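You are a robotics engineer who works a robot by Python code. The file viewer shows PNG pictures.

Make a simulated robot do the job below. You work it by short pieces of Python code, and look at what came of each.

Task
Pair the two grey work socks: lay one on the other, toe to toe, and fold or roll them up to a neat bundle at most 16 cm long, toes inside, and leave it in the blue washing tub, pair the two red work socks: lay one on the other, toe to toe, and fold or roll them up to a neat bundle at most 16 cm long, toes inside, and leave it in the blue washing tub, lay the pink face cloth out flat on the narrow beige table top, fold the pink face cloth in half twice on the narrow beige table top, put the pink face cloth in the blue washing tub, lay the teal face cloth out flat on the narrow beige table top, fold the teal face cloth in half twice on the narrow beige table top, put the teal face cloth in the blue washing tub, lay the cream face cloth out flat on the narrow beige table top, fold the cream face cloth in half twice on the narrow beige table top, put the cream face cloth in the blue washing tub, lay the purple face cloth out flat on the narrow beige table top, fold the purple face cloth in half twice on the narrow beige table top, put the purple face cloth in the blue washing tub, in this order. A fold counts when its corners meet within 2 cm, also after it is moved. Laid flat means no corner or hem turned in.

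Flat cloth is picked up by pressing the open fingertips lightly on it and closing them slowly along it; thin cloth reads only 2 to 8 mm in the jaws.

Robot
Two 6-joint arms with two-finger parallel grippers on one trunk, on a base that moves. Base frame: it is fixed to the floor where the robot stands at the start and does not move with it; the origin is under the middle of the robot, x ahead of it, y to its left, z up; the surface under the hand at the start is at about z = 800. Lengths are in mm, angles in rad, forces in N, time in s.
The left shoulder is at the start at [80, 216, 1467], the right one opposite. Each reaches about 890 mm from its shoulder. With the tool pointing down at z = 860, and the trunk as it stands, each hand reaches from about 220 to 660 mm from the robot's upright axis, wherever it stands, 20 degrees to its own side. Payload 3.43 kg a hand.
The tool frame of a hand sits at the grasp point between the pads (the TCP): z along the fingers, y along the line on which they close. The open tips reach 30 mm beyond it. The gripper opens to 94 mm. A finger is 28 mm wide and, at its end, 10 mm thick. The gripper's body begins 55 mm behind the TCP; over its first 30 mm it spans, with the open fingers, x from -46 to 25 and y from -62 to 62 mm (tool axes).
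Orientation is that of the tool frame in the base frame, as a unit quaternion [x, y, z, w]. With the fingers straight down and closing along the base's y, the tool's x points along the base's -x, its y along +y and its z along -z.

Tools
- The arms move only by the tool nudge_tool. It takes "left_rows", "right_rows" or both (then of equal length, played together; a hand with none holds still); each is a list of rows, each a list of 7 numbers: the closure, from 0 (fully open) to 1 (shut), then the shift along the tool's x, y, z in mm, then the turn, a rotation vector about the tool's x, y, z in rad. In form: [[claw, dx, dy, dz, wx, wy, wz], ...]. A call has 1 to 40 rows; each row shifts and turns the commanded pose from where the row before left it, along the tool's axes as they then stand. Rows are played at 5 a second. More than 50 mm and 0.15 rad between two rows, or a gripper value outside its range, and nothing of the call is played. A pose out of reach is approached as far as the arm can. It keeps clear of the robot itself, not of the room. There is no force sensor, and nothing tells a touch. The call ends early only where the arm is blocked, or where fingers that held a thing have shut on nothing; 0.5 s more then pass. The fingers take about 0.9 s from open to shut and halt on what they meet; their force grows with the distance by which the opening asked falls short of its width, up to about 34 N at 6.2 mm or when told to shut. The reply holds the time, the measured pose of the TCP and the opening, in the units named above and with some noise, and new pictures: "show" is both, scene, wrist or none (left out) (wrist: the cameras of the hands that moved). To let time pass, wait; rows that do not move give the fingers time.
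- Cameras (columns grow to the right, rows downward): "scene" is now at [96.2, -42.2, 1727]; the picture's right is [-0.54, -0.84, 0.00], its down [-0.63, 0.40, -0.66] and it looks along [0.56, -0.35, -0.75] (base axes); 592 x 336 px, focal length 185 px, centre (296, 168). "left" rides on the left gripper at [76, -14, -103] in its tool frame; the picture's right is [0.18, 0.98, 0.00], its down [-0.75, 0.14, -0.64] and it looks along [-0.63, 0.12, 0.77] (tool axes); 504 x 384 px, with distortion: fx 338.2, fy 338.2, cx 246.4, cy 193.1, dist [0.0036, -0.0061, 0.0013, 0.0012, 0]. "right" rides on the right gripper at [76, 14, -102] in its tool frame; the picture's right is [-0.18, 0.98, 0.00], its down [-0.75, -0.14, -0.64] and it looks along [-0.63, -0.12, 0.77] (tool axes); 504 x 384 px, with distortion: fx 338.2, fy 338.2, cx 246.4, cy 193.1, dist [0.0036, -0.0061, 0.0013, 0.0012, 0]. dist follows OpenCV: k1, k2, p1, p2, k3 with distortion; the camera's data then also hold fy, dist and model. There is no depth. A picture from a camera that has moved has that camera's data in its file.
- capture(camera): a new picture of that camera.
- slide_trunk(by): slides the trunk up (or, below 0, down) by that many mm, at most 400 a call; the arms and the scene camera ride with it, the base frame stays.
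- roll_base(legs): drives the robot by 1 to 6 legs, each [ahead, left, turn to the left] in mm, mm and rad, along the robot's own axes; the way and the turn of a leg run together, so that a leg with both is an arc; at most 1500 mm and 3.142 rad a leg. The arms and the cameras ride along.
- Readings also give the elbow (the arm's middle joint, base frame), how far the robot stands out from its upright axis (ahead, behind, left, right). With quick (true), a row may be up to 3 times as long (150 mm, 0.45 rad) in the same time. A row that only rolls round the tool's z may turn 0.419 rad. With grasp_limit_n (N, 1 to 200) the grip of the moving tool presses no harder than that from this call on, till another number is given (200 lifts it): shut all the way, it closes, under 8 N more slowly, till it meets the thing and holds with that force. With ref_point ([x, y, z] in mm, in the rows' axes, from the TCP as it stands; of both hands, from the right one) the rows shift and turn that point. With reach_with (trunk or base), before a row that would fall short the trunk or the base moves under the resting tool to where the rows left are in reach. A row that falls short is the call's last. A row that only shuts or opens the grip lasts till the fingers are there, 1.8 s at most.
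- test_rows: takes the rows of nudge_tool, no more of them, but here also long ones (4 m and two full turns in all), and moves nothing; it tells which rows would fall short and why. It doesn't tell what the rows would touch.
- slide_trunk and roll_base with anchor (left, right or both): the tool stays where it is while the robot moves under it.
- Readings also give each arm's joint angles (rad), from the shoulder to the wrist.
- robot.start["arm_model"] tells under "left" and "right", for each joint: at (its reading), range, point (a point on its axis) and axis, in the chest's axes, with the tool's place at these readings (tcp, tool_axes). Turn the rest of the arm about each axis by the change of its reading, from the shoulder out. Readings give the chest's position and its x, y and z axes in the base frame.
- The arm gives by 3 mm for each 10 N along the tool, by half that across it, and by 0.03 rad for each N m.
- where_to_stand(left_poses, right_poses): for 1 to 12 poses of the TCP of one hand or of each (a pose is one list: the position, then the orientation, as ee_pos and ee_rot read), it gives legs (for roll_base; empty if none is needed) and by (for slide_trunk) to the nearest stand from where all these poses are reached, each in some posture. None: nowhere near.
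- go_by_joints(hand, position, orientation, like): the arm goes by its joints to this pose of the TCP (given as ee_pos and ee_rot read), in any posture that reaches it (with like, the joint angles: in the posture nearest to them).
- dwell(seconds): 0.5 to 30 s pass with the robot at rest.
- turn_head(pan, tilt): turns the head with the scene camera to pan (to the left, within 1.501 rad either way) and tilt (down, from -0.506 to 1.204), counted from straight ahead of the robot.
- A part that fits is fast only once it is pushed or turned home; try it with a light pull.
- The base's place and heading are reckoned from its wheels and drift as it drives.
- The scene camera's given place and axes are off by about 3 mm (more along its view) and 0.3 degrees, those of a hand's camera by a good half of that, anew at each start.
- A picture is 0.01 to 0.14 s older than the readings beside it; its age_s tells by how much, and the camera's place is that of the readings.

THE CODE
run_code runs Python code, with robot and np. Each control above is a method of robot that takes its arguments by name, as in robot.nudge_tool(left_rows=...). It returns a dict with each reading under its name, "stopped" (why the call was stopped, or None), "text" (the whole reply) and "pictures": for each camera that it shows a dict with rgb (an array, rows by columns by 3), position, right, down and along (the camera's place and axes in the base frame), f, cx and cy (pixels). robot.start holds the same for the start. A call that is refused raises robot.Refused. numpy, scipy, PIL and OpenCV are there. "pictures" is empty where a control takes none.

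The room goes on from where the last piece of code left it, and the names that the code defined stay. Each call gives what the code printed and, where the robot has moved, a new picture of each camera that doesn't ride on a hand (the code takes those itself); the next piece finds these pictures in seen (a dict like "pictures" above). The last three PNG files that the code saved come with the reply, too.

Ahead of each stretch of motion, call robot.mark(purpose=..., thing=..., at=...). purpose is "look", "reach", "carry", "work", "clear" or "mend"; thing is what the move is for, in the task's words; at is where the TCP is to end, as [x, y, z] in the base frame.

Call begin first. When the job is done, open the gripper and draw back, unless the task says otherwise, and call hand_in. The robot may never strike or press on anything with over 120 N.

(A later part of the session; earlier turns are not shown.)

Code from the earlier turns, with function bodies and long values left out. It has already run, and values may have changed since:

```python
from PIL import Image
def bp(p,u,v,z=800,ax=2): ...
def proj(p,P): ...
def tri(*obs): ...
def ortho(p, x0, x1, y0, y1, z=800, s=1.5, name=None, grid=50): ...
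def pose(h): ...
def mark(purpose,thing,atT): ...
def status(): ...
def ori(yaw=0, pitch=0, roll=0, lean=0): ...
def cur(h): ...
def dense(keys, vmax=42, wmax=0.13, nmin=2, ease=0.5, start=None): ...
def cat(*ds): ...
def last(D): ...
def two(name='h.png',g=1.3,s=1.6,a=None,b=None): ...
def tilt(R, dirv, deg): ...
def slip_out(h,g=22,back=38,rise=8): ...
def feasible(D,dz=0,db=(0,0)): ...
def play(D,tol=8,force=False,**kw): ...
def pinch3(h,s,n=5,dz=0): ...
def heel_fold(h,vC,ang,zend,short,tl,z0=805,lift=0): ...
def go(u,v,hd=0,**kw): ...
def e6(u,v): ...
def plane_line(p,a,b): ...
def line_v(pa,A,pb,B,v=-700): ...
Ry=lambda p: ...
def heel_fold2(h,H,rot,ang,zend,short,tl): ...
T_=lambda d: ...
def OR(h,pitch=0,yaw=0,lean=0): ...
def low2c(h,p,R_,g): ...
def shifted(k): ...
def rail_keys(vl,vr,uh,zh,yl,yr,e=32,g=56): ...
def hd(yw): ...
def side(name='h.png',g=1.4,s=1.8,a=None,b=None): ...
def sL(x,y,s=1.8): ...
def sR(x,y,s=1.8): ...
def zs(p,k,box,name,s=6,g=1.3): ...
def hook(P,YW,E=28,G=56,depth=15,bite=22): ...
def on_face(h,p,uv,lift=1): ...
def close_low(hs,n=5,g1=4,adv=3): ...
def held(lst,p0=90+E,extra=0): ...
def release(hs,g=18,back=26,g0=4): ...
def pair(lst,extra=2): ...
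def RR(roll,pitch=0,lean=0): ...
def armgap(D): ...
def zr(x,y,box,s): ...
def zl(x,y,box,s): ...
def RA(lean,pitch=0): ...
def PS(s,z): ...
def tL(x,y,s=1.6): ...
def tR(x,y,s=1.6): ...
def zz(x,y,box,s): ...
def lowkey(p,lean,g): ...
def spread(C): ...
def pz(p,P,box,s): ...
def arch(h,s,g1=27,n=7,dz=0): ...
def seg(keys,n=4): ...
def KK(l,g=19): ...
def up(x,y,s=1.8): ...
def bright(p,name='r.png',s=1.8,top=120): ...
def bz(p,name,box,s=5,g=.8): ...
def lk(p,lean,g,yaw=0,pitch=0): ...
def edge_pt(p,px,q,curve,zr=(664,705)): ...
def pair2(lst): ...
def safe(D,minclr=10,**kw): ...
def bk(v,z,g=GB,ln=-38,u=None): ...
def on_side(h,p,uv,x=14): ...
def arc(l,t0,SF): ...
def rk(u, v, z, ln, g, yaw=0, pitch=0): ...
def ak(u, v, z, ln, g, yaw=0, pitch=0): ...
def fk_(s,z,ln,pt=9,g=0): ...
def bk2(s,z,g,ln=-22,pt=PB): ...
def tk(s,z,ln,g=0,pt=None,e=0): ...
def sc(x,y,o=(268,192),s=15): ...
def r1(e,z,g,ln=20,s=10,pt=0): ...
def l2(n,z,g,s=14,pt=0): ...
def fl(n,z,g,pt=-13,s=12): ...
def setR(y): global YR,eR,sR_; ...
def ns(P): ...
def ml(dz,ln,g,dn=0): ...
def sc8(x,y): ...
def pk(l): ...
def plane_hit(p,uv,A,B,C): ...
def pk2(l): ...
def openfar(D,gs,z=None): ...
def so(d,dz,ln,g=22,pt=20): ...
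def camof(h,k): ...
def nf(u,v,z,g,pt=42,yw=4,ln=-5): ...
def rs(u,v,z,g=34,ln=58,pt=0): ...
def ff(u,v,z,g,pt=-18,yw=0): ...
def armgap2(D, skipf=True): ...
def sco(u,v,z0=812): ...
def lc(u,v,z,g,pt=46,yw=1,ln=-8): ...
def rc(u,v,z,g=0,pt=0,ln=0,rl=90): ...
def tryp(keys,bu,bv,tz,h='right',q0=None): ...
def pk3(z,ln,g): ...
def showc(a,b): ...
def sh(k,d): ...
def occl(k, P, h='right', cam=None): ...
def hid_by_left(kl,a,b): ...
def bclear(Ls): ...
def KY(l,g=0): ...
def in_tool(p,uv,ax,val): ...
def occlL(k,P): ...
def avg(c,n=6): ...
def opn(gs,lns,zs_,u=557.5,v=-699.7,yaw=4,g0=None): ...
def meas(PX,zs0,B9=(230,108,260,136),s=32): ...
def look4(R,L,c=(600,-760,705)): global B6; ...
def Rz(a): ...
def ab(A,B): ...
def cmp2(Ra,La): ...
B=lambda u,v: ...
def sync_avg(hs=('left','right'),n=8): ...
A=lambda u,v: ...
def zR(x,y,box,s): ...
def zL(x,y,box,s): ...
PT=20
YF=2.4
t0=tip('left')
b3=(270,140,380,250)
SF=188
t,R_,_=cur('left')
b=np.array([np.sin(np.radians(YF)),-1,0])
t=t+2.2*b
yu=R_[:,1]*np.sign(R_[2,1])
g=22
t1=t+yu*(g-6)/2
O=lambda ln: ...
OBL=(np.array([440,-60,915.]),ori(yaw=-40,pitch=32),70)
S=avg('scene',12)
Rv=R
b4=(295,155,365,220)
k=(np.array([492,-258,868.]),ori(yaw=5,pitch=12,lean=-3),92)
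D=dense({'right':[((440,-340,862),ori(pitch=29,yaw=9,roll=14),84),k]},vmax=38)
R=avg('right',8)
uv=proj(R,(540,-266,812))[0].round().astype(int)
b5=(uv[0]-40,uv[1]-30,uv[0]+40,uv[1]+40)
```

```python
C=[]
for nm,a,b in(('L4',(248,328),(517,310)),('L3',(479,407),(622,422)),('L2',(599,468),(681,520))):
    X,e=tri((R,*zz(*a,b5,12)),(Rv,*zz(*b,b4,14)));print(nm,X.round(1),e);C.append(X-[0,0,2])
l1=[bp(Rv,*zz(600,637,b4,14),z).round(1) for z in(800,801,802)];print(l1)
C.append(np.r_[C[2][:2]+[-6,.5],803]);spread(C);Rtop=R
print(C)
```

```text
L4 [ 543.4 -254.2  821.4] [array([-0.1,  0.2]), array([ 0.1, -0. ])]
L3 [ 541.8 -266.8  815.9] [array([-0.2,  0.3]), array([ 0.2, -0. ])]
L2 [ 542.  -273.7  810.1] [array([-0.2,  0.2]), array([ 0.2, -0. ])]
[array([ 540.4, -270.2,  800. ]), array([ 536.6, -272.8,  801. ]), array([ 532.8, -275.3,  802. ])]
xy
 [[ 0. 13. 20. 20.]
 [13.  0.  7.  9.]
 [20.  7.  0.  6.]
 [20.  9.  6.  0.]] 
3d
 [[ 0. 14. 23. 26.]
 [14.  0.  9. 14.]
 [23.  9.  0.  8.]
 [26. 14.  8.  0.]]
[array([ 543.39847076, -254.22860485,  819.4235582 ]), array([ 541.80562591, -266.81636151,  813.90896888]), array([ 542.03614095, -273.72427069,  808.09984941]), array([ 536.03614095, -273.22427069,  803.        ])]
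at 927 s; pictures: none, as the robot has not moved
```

```python
bz(Rv,'z.png',(390,150,504,260),9,g=.9)
L=avg('left',10);bz(L,'z2.png',(0,0,250,140),5,g=.9);Lobl=L
print(Rv['position'].round(),L['position'].round())
for u in(410,430,450,470,490,510): print(u,[pz(Rv,(u,-264,z),(390,150,504,260),9).astype(int).tolist() for z in(810,816,822,828)])
```

```text
[ 241. -472.  879.] [327.  17. 988.]
410 [[617, 728], [630, 655], [643, 582], [657, 508]]
430 [[829, 716], [842, 649], [855, 580], [868, 512]]
450 [[1014, 706], [1026, 643], [1039, 579], [1051, 516]]
470 [[1175, 697], [1187, 638], [1199, 578], [1211, 519]]
490 [[1318, 690], [1329, 634], [1341, 578], [1353, 521]]
510 [[1444, 683], [1456, 630], [1467, 577], [1478, 524]]
at 927 s; pictures: z.png, z2.png
```

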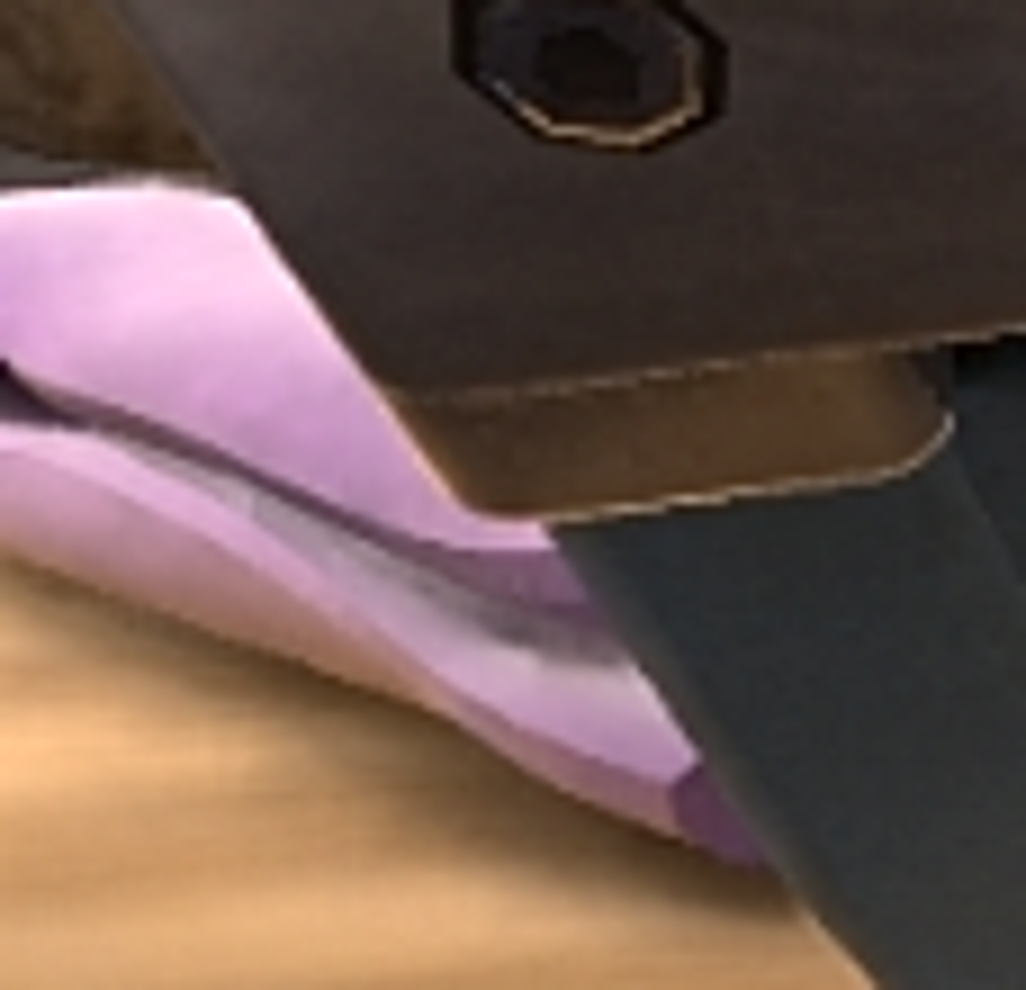

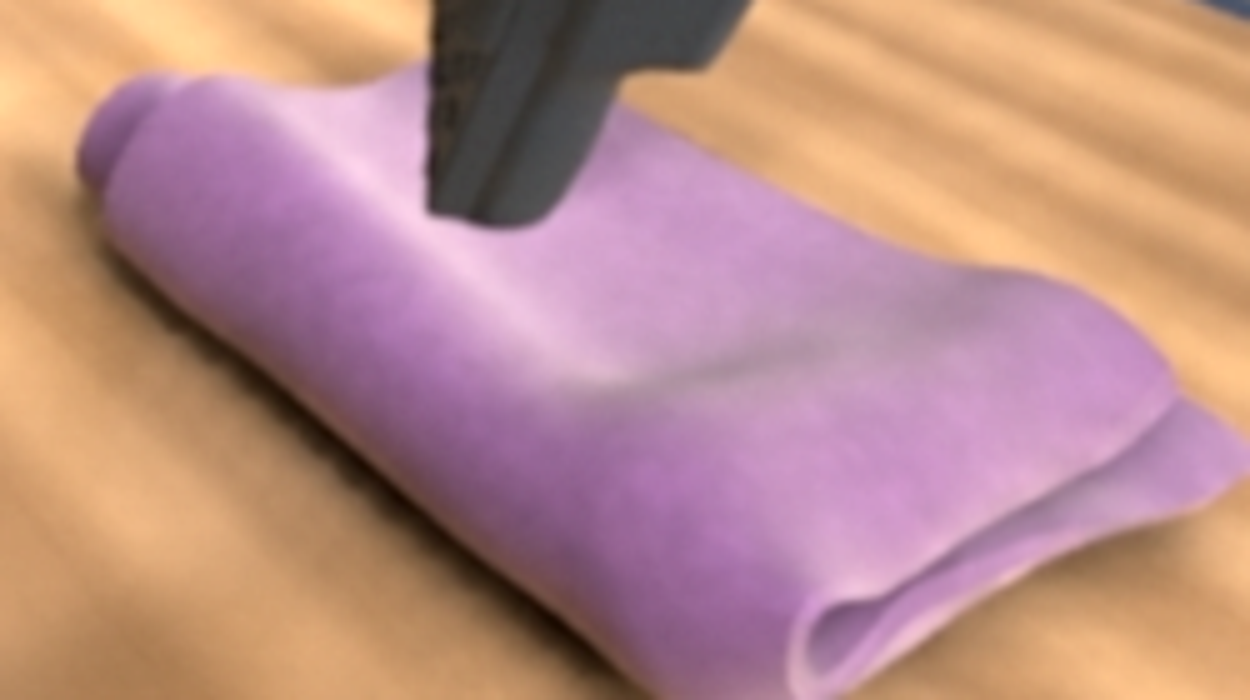

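```python
UH=490
def hp(vA,zA,vB,zB): return ab((UH,vA,zA),(UH+(vA-vB)*.04,vB,zB))
mark('mend','purple face cloth',(490,-258,845))
kk=[(np.array([490,-253,838.]),ori(yaw=2.3,lean=5,pitch=3),48),hp(-235,824,-268,819),hp(-235,817.3,-268,812)]
print(kk[-1][0],kk[-1][2])
D=dense({'right':kk},vmax=[24,10,4],wmax=.1)
safe(D);R=avg('right',8);L=avg('left',6);bright(R);bh=(170,40,330,190);bz(R,'z.png',bh,6,g=1.0);bz(L,'z2.png',(0,0,250,160),4,g=.9)
```

```text
[ 490.66 -251.5   814.65] 33.44895215100168
right 7 rows; ik err max 0.0 @ 5 clear (87, 'table', 26) @ 6 dq 0.09 
  qmin [-0.45  0.1   0.    1.56 -0.08 -1.73  0.32] qmax [-0.34  0.15  0.    1.78  0.15 -1.67  0.37]
armgap (104, 0)
right tip [ 489.9 -253.1  814.4] err [-1.  -1.4 -0.3] 0.008 gap 33.1 t 928.6
at 929 s; pictures: scene, r.png, z.png, z2.png
```

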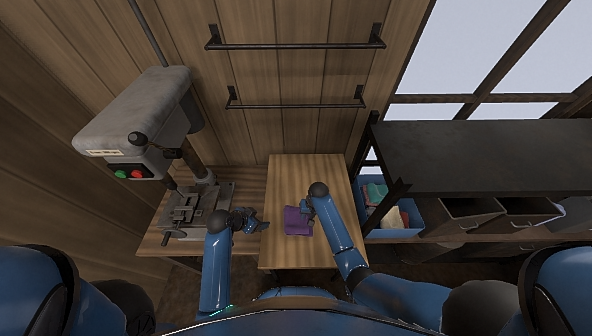

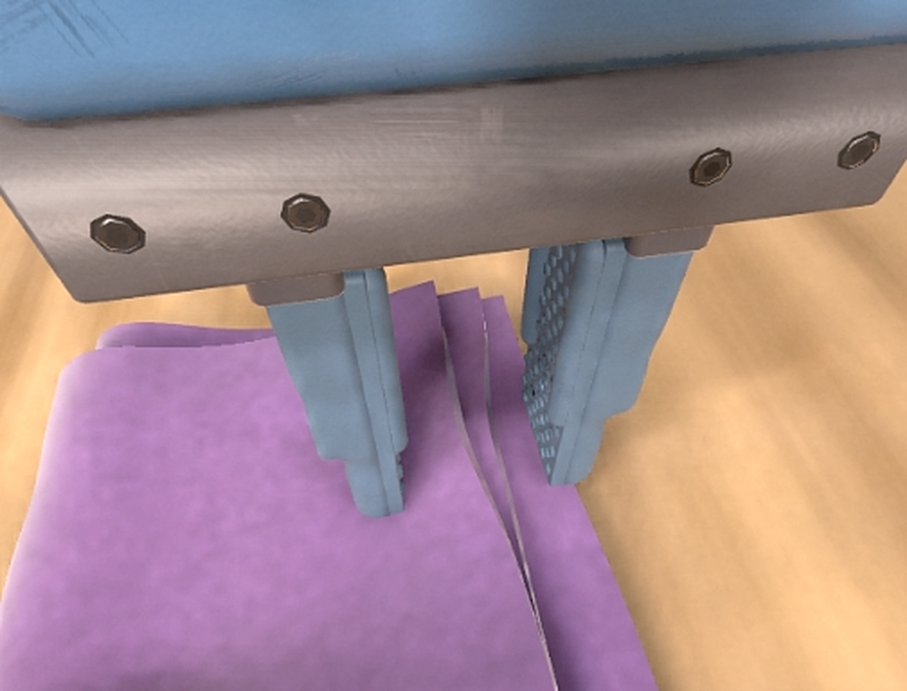

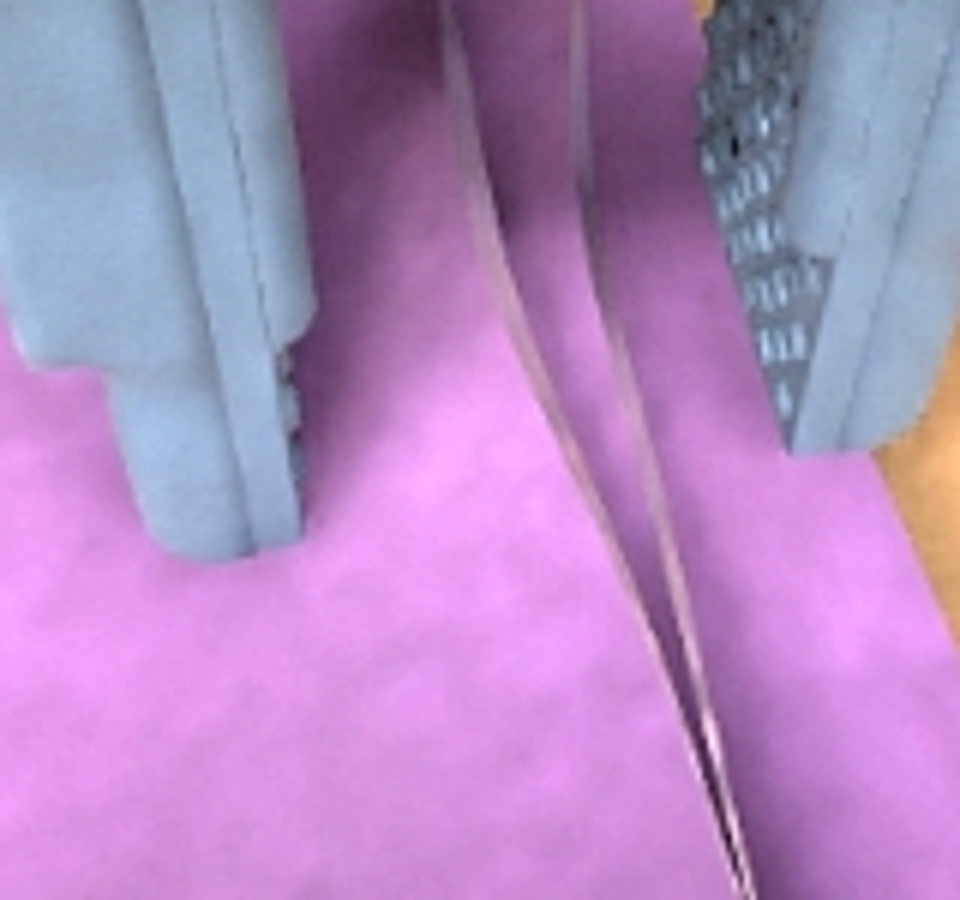

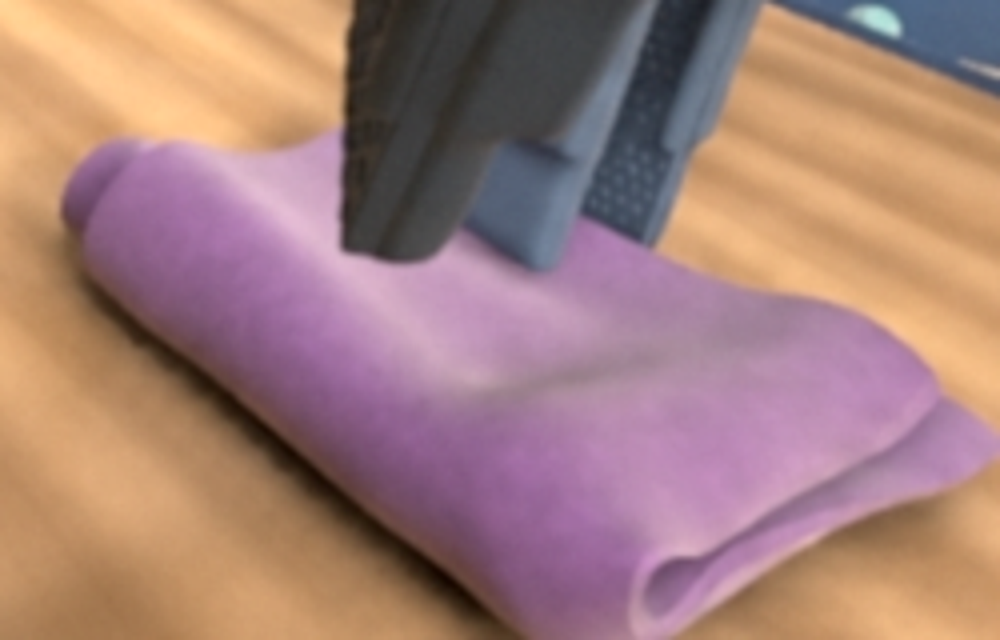

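```python
bl=(0,0,250,160)
for q in((585,215),(650,246),(700,272)): print([bp(L,*zz(*q,bl,4),v,1).round(1).tolist() for v in(-255,-260)])
print('left tip near corner by L cam',bp(L,*zz(552,268,bl,4),-236.5,1).round(1))
for nm,qs in(('L4',((470,190),(530,375),(620,560))),('L3',((580,200),(635,410),(675,590))),('L2',((690,10),(880,470),(955,650)))):
    for q in qs: print(nm,[bp(R,*zz(*q,bh,6),z).round(1).tolist() for z in((820,824,828) if nm=='L4' else (814,818,822) if nm=='L3' else (808,810,812))])
print('right tip',bp(R,*zz(790,455,bh,6),811.7).round(1),bp(R,*zz(700,170,bh,6),811.7).round(1),R['position'].round())
```

```text
[[482.7, -255.0, 824.9], [485.6, -260.0, 821.9]]
[[466.1, -255.0, 826.9], [468.7, -260.0, 824.0]]
[[454.2, -255.0, 827.9], [456.6, -260.0, 824.9]]
left tip near corner by L cam [ 476.3 -236.5  819.7]
L4 [[498.6, -253.5, 820.0], [495.9, -253.8, 824.0], [493.2, -254.1, 828.0]]
L4 [[482.4, -255.5, 820.0], [480.2, -255.7, 824.0], [478.0, -255.9, 828.0]]
L4 [[467.8, -259.2, 820.0], [466.1, -259.3, 824.0], [464.4, -259.4, 828.0]]
L3 [[499.5, -261.4, 814.0], [497.0, -261.4, 818.0], [494.4, -261.5, 822.0]]
L3 [[481.1, -262.2, 814.0], [479.1, -262.2, 818.0], [477.1, -262.2, 822.0]]
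L3 [[467.5, -262.3, 814.0], [465.8, -262.3, 818.0], [464.2, -262.3, 822.0]]
L2 [[520.0, -274.0, 808.0], [518.5, -273.8, 810.0], [517.0, -273.7, 812.0]]
L2 [[475.5, -278.6, 808.0], [474.6, -278.4, 810.0], [473.7, -278.1, 812.0]]
L2 [[461.8, -280.1, 808.0], [461.1, -279.8, 810.0], [460.4, -279.5, 812.0]]
right tip [ 476.4 -272.3  811.7] [ 501.4 -271.2  811.7] [ 414. -262.  947.]
at 929 s; pictures: none, as the robot has not moved
```

```python
pts=[(-264,812.6),(-260,812.6),(-256.5,813.2),(-253,815.5),(-250,818)]
ks_=[hp(-235,817.3,v,z) for v,z in pts]
Ls=[(cur('right')[0],cur('right')[1],ks_[0][2])]+[(ks_[i][0],ks_[i][1],ks_[min(i+1,len(ks_)-1)][2]) for i in range(len(ks_))]
D={'right':Ls}
for k in Ls: print(k[0].round(1),round(k[2],1),round(np.degrees(np.arcsin(k[1][2,1])),1))
D={'right':seg([cur('right')]+Ls,1)} if False else D
try: safe(D)
except Exception as e: print('ERR',str(e)[:300])
R=avg('right',8);L=avg('left',6);bright(R);bz(R,'z.png',bh,6,g=1.0);bz(L,'z2.png',(0,0,250,160),4,g=.9)
```

```text
[ 490.7 -251.5  814.6] 29.4 9.1
[ 490.6 -249.5  815. ] 25.5 9.2
[ 490.5 -247.5  815. ] 21.9 10.6
[ 490.4 -245.8  815.2] 18.1 10.8
[ 490.4 -244.   816.4] 15.0 5.7
[ 490.3 -242.5  817.6] 15.0 -2.7
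right 6 rows; ik err max 0.0 @ 5 clear (85, 'table', 20) @ 2 dq 0.14 
  qmin [-0.46  0.15  0.    1.5  -0.04 -1.73  0.31] qmax [-0.33  0.21  0.    1.56  0.18 -1.66  0.42]
armgap (91, 5)
right tip [ 489.3 -243.2  817.5] err [-1.1 -0.6 -0.1] 0.002 gap 13.3 t 930.7
at 931 s; pictures: scene, r.png, z.png, z2.png
```

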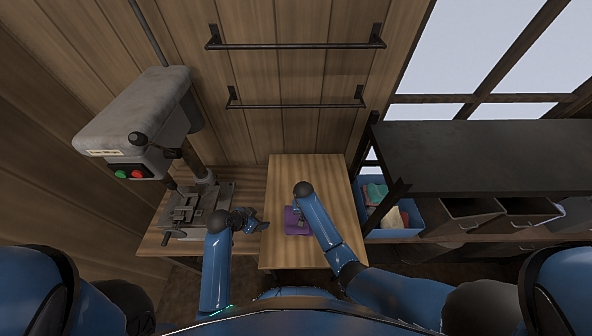

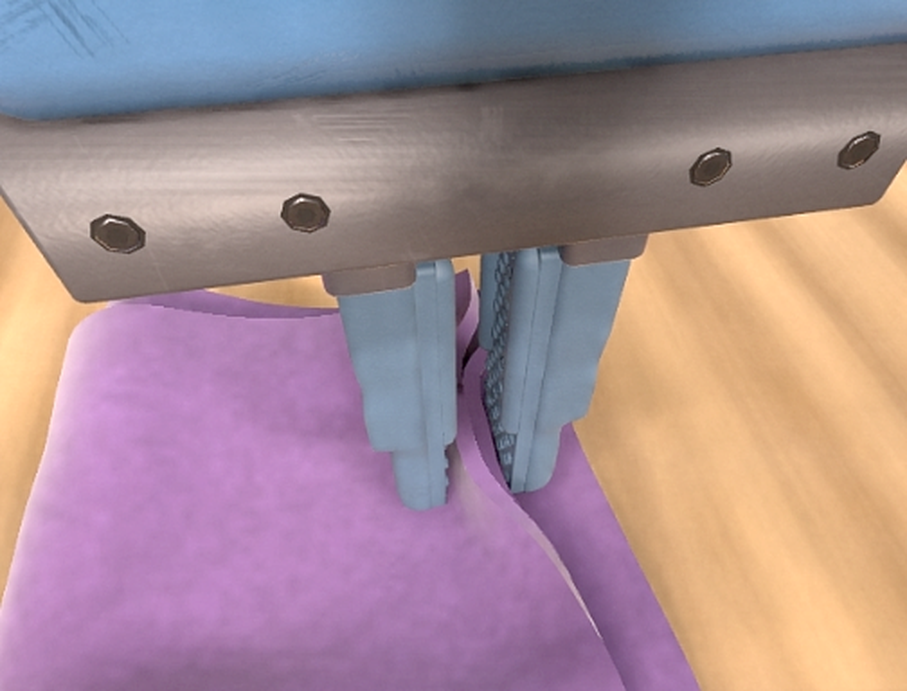

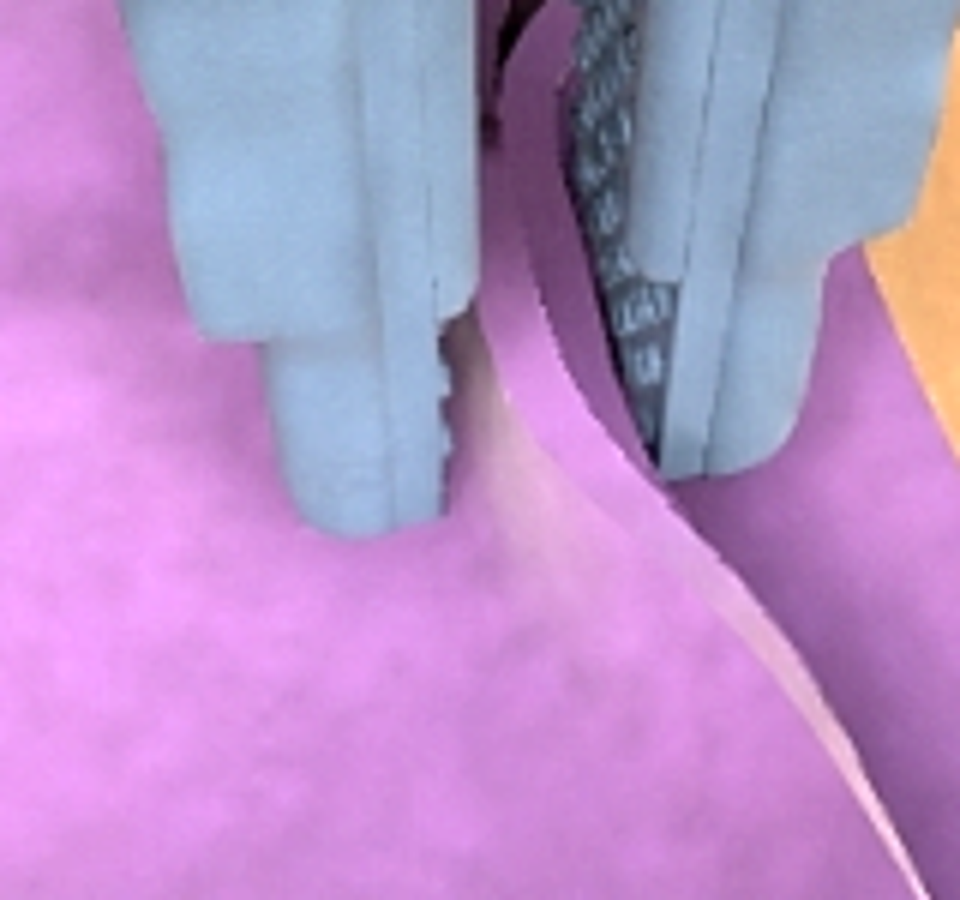

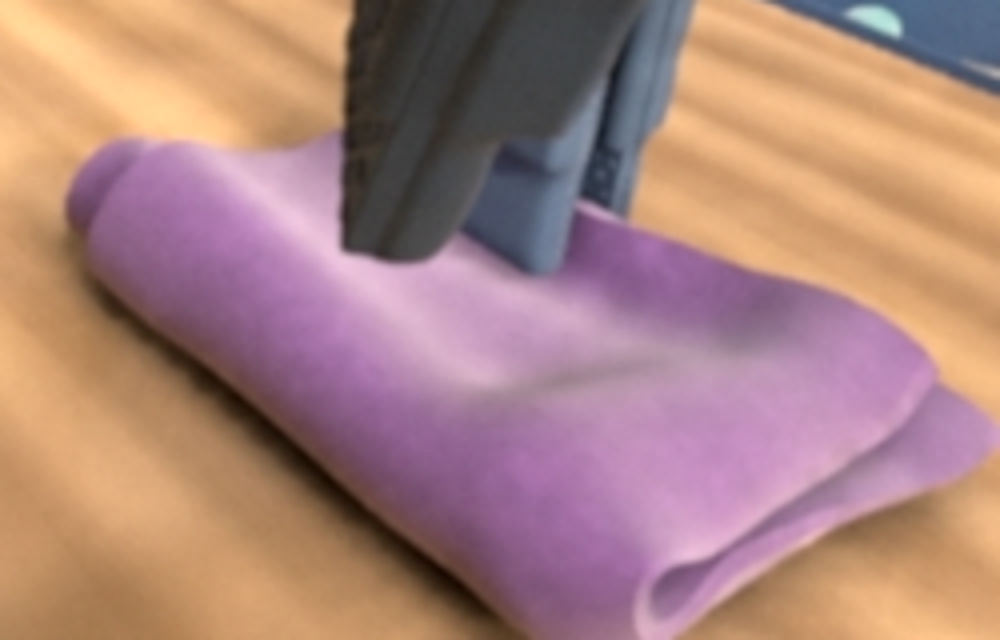

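```python
import inspect
status()
```

```text
t 930.7 base [  25. -213.] 0.003 chest z 1390.1
left [426.9 -49.1 940.4] z [ 0.4  -0.34 -0.85] y [ 0.65  0.76 -0.  ] gap 70.2 q [0.059, -0.291, 0.0, 2.238, 0.379, -1.525, -0.698] elb [  35.    2. 1033.]
right [ 489.2 -241.7  847.5] z [ 0.   -0.05 -1.  ] y [-0.04  1.   -0.05] gap 13.3 q [-0.463, 0.204, 0.0, 1.513, -0.045, -1.737, 0.421] elb [ 203. -376. 1043.]
at 931 s; pictures: none, as the robot has not moved
```

```python
L=avg('left',4);R=avg('right',4)
two('h.png')
uv=proj(L,(490,-245,815))[0].round().astype(int);print(uv)
bz(L,'z.png',(max(uv[0]-70,0),max(uv[1]-60,0),uv[0]+70,uv[1]+60),7)
uv=proj(R,(510,-245,815))[0].round().astype(int);print(uv)
bz(R,'z2.png',(max(uv[0]-130,0),max(uv[1]-130,0),uv[0]+130,uv[1]+110),4)
print(cur('right'))
```

```text
[118  98]
[250 169]
(array([ 490.3 , -242.5 ,  817.65]), array([[-0.99920096, -0.03992466,  0.00186166],
       [-0.03996804,  0.99811645, -0.04654155],
       [ 0.        , -0.04657877, -0.99891462]]), np.float64(15.028306624500315))
at 931 s; pictures: h.png, z.png, z2.png
```

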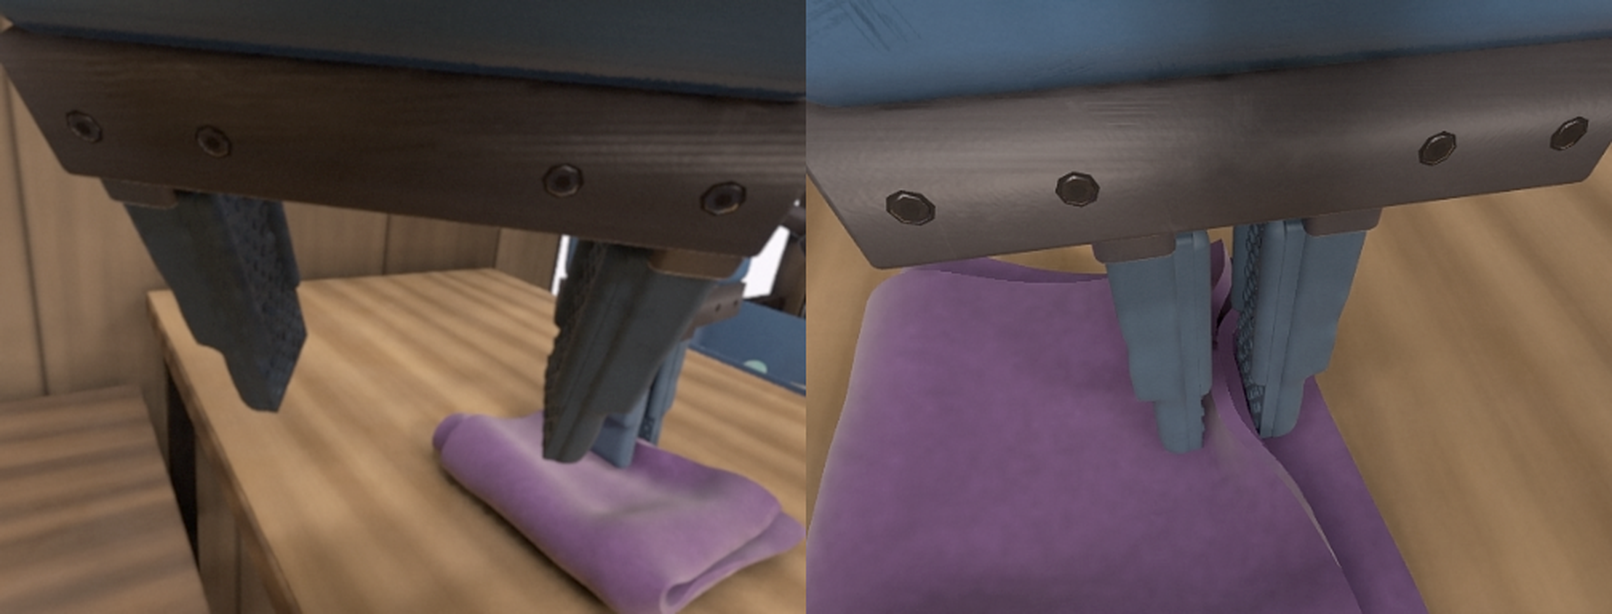

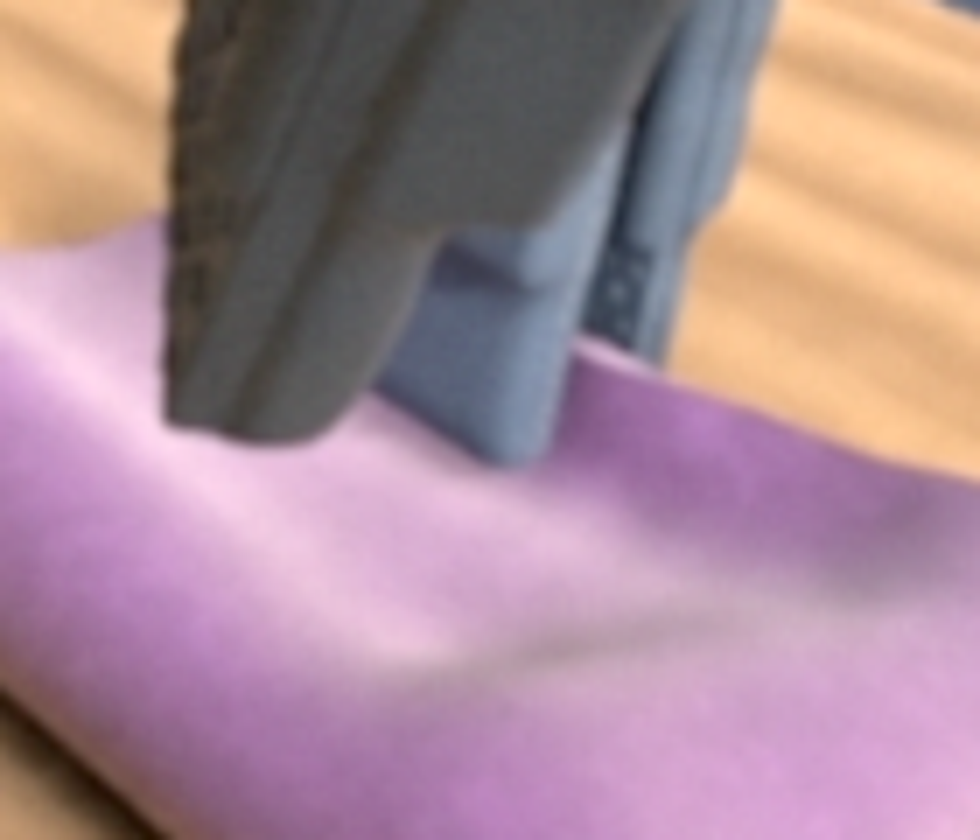

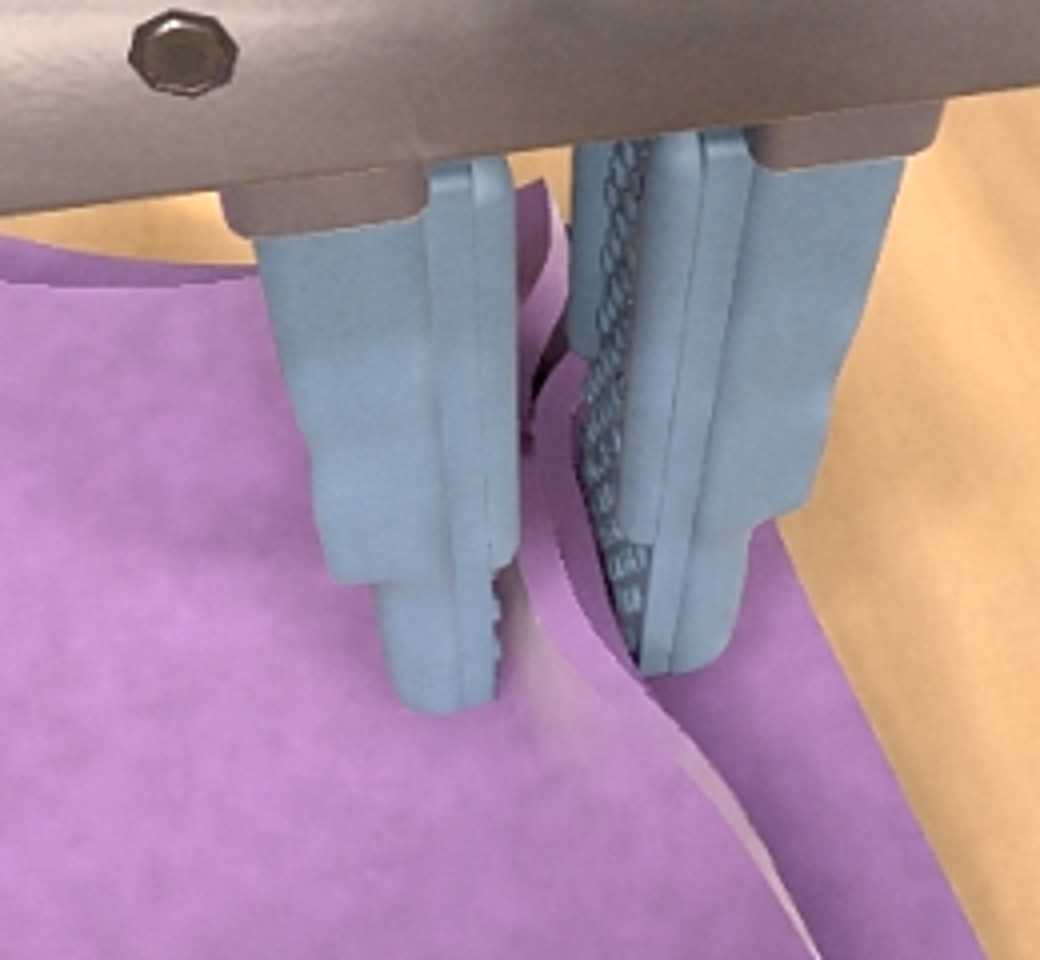

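```python
mark('mend','purple face cloth',(490,-245,858))
t,R_,g=cur('right')
D={'right':[(t-R_[:,1]*2.0,R_,0),(t-R_[:,1]*3.0,R_,0)]}
print(R_[:,1])
D={'right':[(t+np.array([0,1.5,0]),R_,0),(t+np.array([0,2.5,0]),R_,0),(t+np.array([0,2.5,0]),R_,0)]}
safe(D,minclr=5)
status()
R=avg('right',3)
uv=proj(R,(510,-245,815))[0].round().astype(int);print(uv)
bz(R,'z2.png',(max(uv[0]-130,0),max(uv[1]-130,0),uv[0]+130,uv[1]+110),4)
```

```text
[-0.03992466  0.99811645 -0.04657877]
right 3 rows; ik err max 0.0 @ 0 clear (98, 'table', 30) @ 0 dq 0.0 
  qmin [-0.47  0.21  0.    1.5  -0.04 -1.73  0.42] qmax [-0.47  0.21  0.    1.5  -0.04 -1.73  0.42]
armgap (89, 1)
right tip [ 489.2 -241.8  817.8] err [-1.1 -1.7  0.2] 0.002 gap 5.8 t 931.7
t 931.7 base [  25. -213.] 0.003 chest z 1390.1
left [426.6 -49.6 940.6] z [ 0.4  -0.34 -0.85] y [ 0.65  0.76 -0.  ] gap 70.2 q [0.059, -0.291, 0.0, 2.238, 0.379, -1.525, -0.698] elb [  35.    2. 1033.]
right [ 489.2 -240.3  847.8] z [ 0.   -0.05 -1.  ] y [-0.04  1.   -0.05] gap 5.8 q [-0.468, 0.208, 0.0, 1.508, -0.045, -1.737, 0.426] elb [ 204. -374. 1043.]
[247 169]
at 932 s; pictures: scene, z2.png
```

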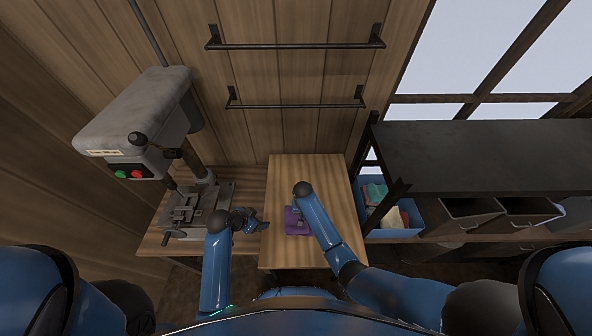

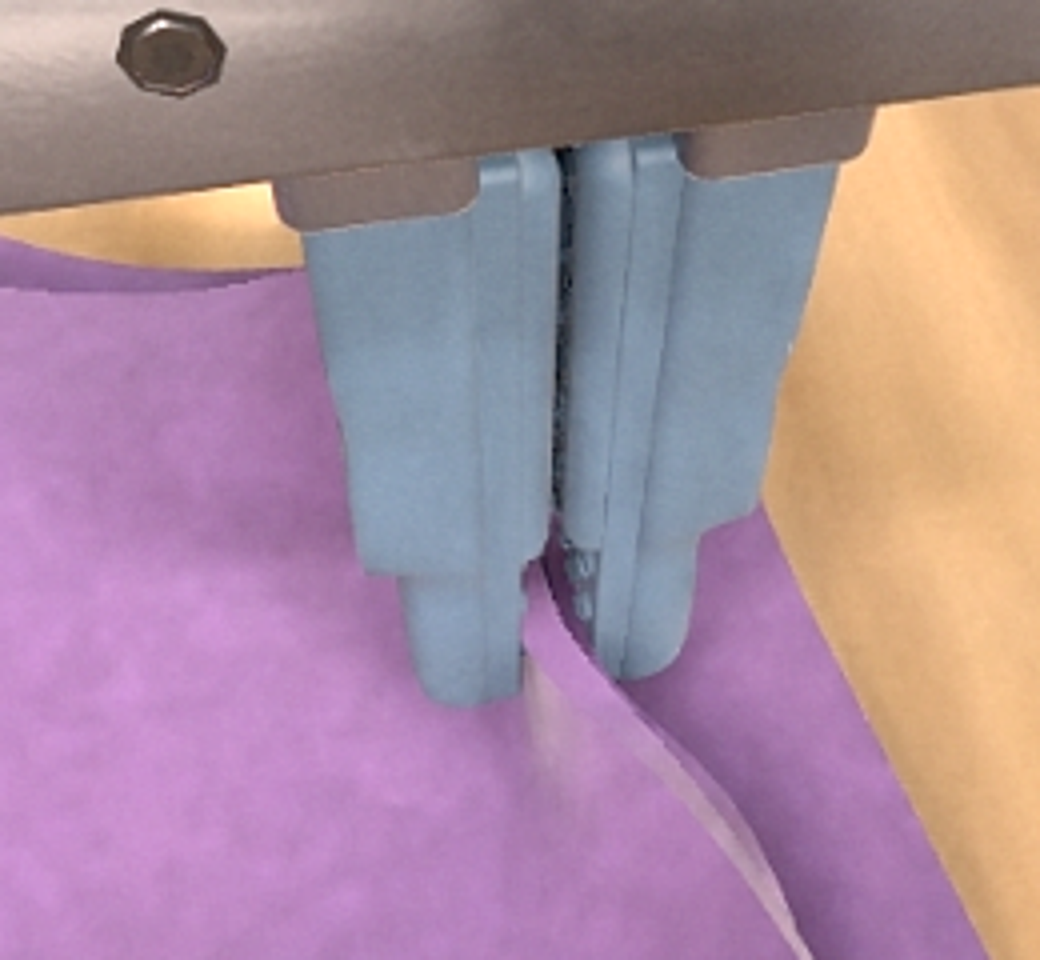

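```python
mark('mend','purple face cloth',(487,-272,855))
K={'right':KY([(490,-240,827,0,5,2.3),(489,-243,834,0,22,2.3),(487.5,-250,833,0,40,2.3)])}
D=dense(K,vmax=10,wmax=.12)
safe(D,minclr=5)
L=avg('left',3);R=avg('right',4)
two('h.png')
uv=proj(R,(500,-255,815))[0].round().astype(int);print(uv)
bz(R,'z2.png',(max(uv[0]-130,0),max(uv[1]-160,0),uv[0]+130,uv[1]+110),4)
```

```text
right 8 rows; ik err max 0.0 @ 6 clear (56, 'table', 20) @ 7 dq 0.11 
  qmin [-0.44  0.09  0.    1.53  0.01 -1.73  0.05] qmax [-0.06  0.2   0.    1.62  0.7  -1.6   0.4 ]
armgap (94, 0)
right tip [ 486.9 -251.6  832.8] err [-0.8 -1.6 -0.2] 0.005 gap 4.7 t 933.6
[223 150]
at 934 s; pictures: scene, h.png, z2.png
```

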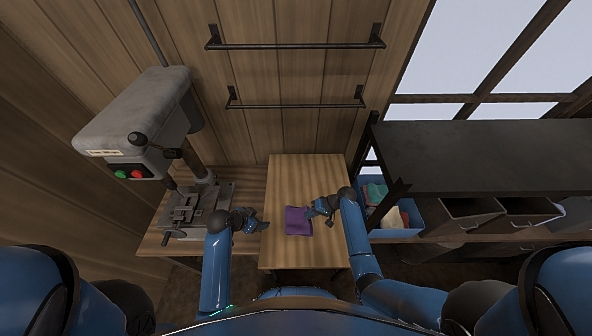

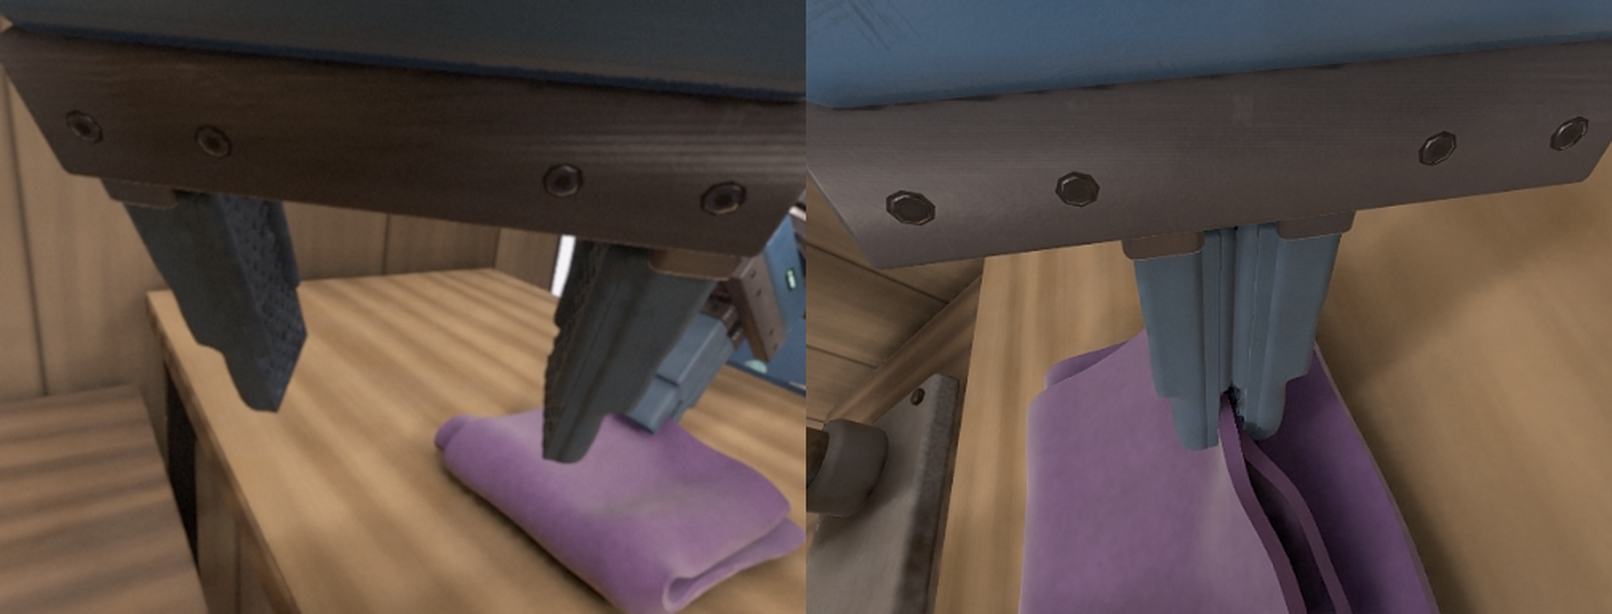

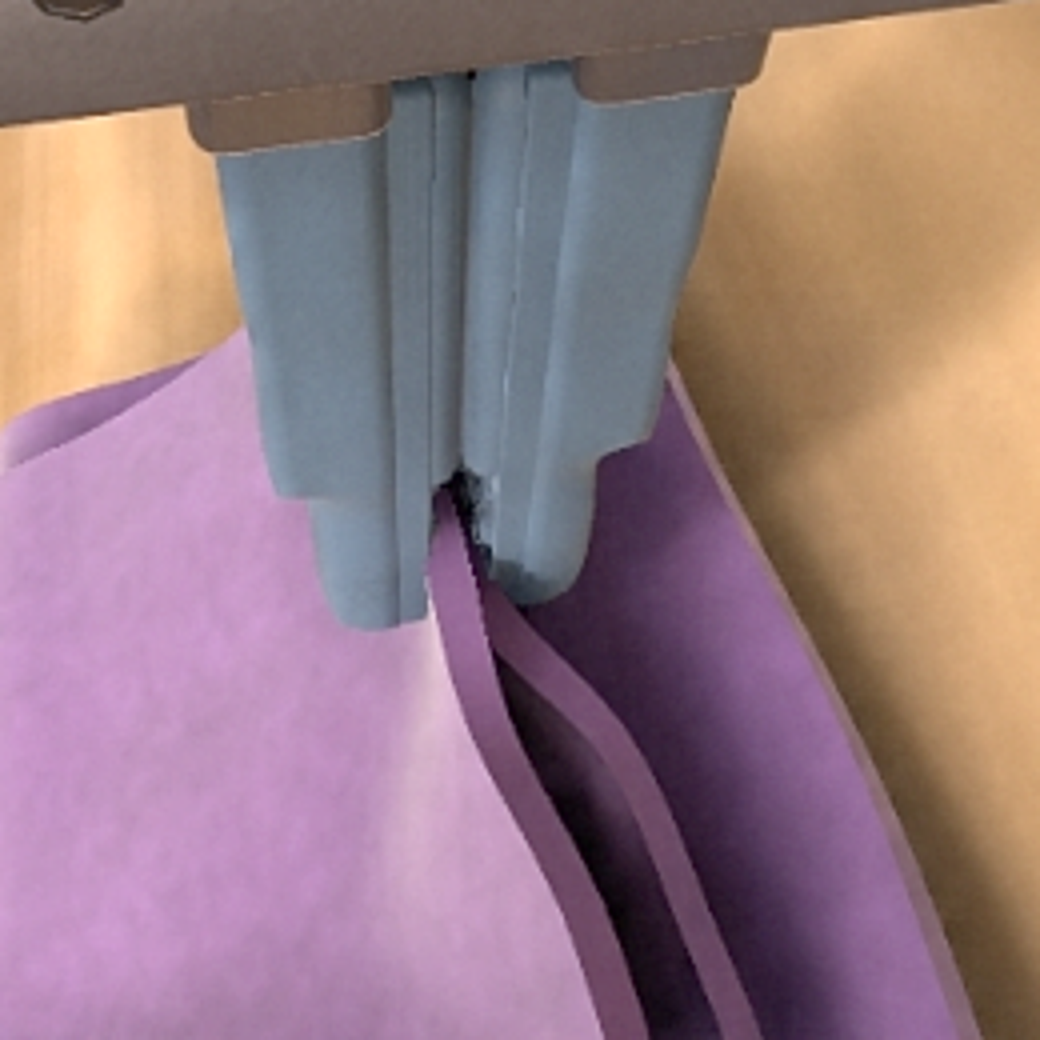

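```python
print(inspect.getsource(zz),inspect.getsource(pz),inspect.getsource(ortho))
Bx=(max(uv[0]-130,0),max(uv[1]-160,0),uv[0]+130,uv[1]+110);print(Bx)
for q in [(668,375),(720,490),(820,680),(900,880),(955,1035)]:
    print('L2',[bp(R,*zz(*q,Bx,4),z).round(1).tolist() for z in (808,811)])
for q in [(430,580),(470,750),(540,880),(600,1035)]:
    print('L4top',[bp(R,*zz(*q,Bx,4),z).round(1).tolist() for z in (822,828,834,840)])
for q in [(500,650),(600,750),(660,880),(720,1035)]:
    print('L3top',[bp(R,*zz(*q,Bx,4),z).round(1).tolist() for z in (816,822,828,834)])
S=avg('scene',6)
uvs=proj(S,(480,-220,815))[0].round().astype(int);print(uvs)
a=S['rgb'][uvs[1]-25:uvs[1]+25,uvs[0]-30:uvs[0]+30].astype(float);a=(255*np.clip(a/np.percentile(a,99.5),0,1)**.8).astype(np.uint8)
Image.fromarray(a).resize((60*16,50*16),Image.BICUBIC).save('z.png')
```

```text
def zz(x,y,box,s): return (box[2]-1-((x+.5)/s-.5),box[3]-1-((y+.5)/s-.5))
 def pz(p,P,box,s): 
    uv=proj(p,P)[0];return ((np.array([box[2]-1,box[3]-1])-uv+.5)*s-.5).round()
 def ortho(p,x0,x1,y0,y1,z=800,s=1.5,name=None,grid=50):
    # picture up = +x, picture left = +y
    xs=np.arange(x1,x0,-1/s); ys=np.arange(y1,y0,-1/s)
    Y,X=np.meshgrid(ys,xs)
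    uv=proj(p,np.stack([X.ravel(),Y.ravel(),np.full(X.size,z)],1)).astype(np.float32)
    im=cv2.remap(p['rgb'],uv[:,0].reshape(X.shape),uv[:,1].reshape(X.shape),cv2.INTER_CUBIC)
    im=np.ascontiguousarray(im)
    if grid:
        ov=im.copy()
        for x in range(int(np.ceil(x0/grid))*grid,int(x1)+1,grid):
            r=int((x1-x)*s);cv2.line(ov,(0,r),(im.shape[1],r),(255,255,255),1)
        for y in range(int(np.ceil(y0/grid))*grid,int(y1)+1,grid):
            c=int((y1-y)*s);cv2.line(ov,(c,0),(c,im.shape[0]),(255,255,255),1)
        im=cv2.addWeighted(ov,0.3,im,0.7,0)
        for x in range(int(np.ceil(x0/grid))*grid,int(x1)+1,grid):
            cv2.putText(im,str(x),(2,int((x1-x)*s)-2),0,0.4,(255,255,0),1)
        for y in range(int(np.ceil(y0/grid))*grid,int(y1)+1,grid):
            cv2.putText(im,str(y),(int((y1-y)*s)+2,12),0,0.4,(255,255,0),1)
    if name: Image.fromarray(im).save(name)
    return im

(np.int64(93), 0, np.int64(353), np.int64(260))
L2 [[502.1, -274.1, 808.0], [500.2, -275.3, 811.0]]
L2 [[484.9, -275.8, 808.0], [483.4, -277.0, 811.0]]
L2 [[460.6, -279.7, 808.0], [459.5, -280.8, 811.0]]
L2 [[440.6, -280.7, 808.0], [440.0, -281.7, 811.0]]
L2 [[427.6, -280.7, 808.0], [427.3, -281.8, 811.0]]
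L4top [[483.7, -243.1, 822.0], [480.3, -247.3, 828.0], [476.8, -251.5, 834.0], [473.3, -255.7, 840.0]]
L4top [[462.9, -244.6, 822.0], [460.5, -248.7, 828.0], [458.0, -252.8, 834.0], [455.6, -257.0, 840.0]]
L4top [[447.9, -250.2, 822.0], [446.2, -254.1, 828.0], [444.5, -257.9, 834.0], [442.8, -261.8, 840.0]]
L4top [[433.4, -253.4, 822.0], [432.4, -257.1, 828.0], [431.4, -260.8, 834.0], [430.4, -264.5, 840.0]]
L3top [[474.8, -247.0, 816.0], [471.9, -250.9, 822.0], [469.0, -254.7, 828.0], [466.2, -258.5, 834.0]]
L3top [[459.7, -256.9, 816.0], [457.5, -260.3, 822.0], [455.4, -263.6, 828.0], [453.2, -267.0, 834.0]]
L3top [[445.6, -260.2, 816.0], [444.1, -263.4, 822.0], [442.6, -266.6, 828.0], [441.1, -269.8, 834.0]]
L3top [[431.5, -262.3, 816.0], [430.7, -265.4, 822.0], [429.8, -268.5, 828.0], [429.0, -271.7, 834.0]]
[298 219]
at 934 s; pictures: z.png
```

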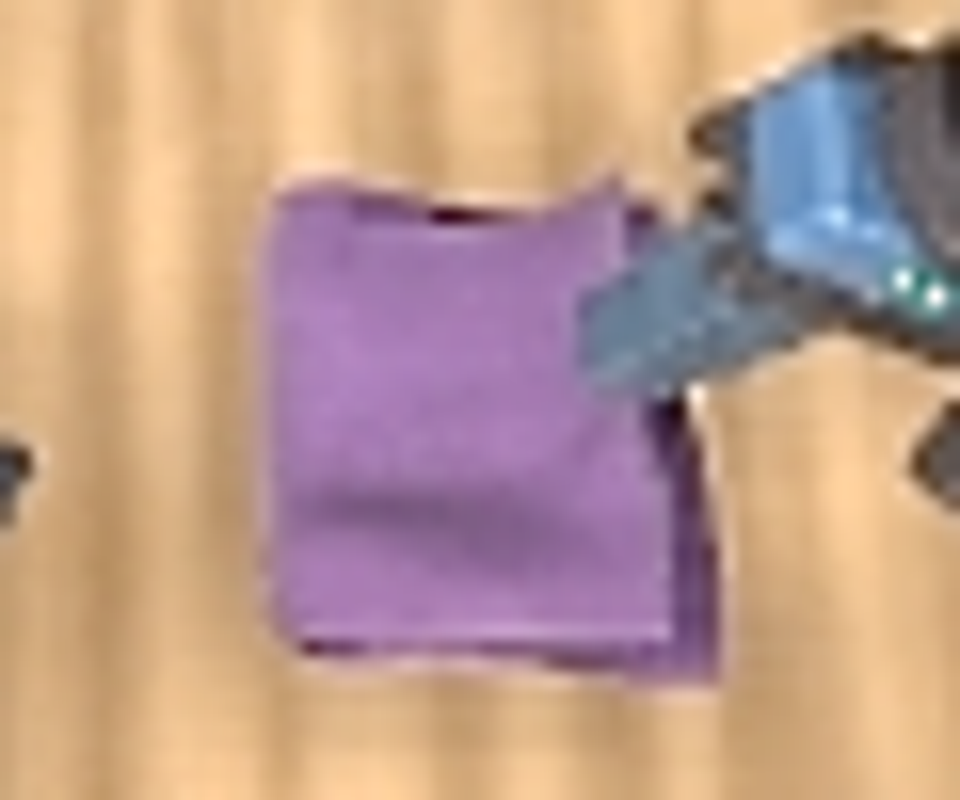

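```python
K={'right':KY([(486.5,-256,832,0,44,2.3),(486,-260.5,828,0,47,2.3),(486,-261.5,824.5,0,48,2.3)])}
D=dense(K,vmax=6,wmax=.1)
safe(D,minclr=5)
L=avg('left',3);R=avg('right',4)
two('h.png')
uv=proj(R,(500,-255,815))[0].round().astype(int);print(uv)
Bx=(max(uv[0]-130,0),0,uv[0]+130,260)
bz(R,'z2.png',Bx,4)
S=avg('scene',6)
a=S['rgb'][uvs[1]-25:uvs[1]+25,uvs[0]-30:uvs[0]+30].astype(float);a=(255*np.clip(a/np.percentile(a,99.5),0,1)**.8).astype(np.uint8)
Image.fromarray(a).resize((60*16,50*16),Image.BICUBIC).save('z.png')
```

```text
right 5 rows; ik err max 0.0 @ 4 clear (33, 'table', 20) @ 4 dq 0.04 
  qmin [-0.04  0.09  0.    1.43  0.72 -1.6  -0.08] qmax [ 0.03  0.1   0.    1.52  0.84 -1.59  0.03]
armgap (173, 0)
right tip [ 485.7 -262.8  824.5] err [-0.4 -1.3  0. ] 0.003 gap 4.7 t 935.1
[247 148]
at 935 s; pictures: scene, h.png, z2.png, z.png
```

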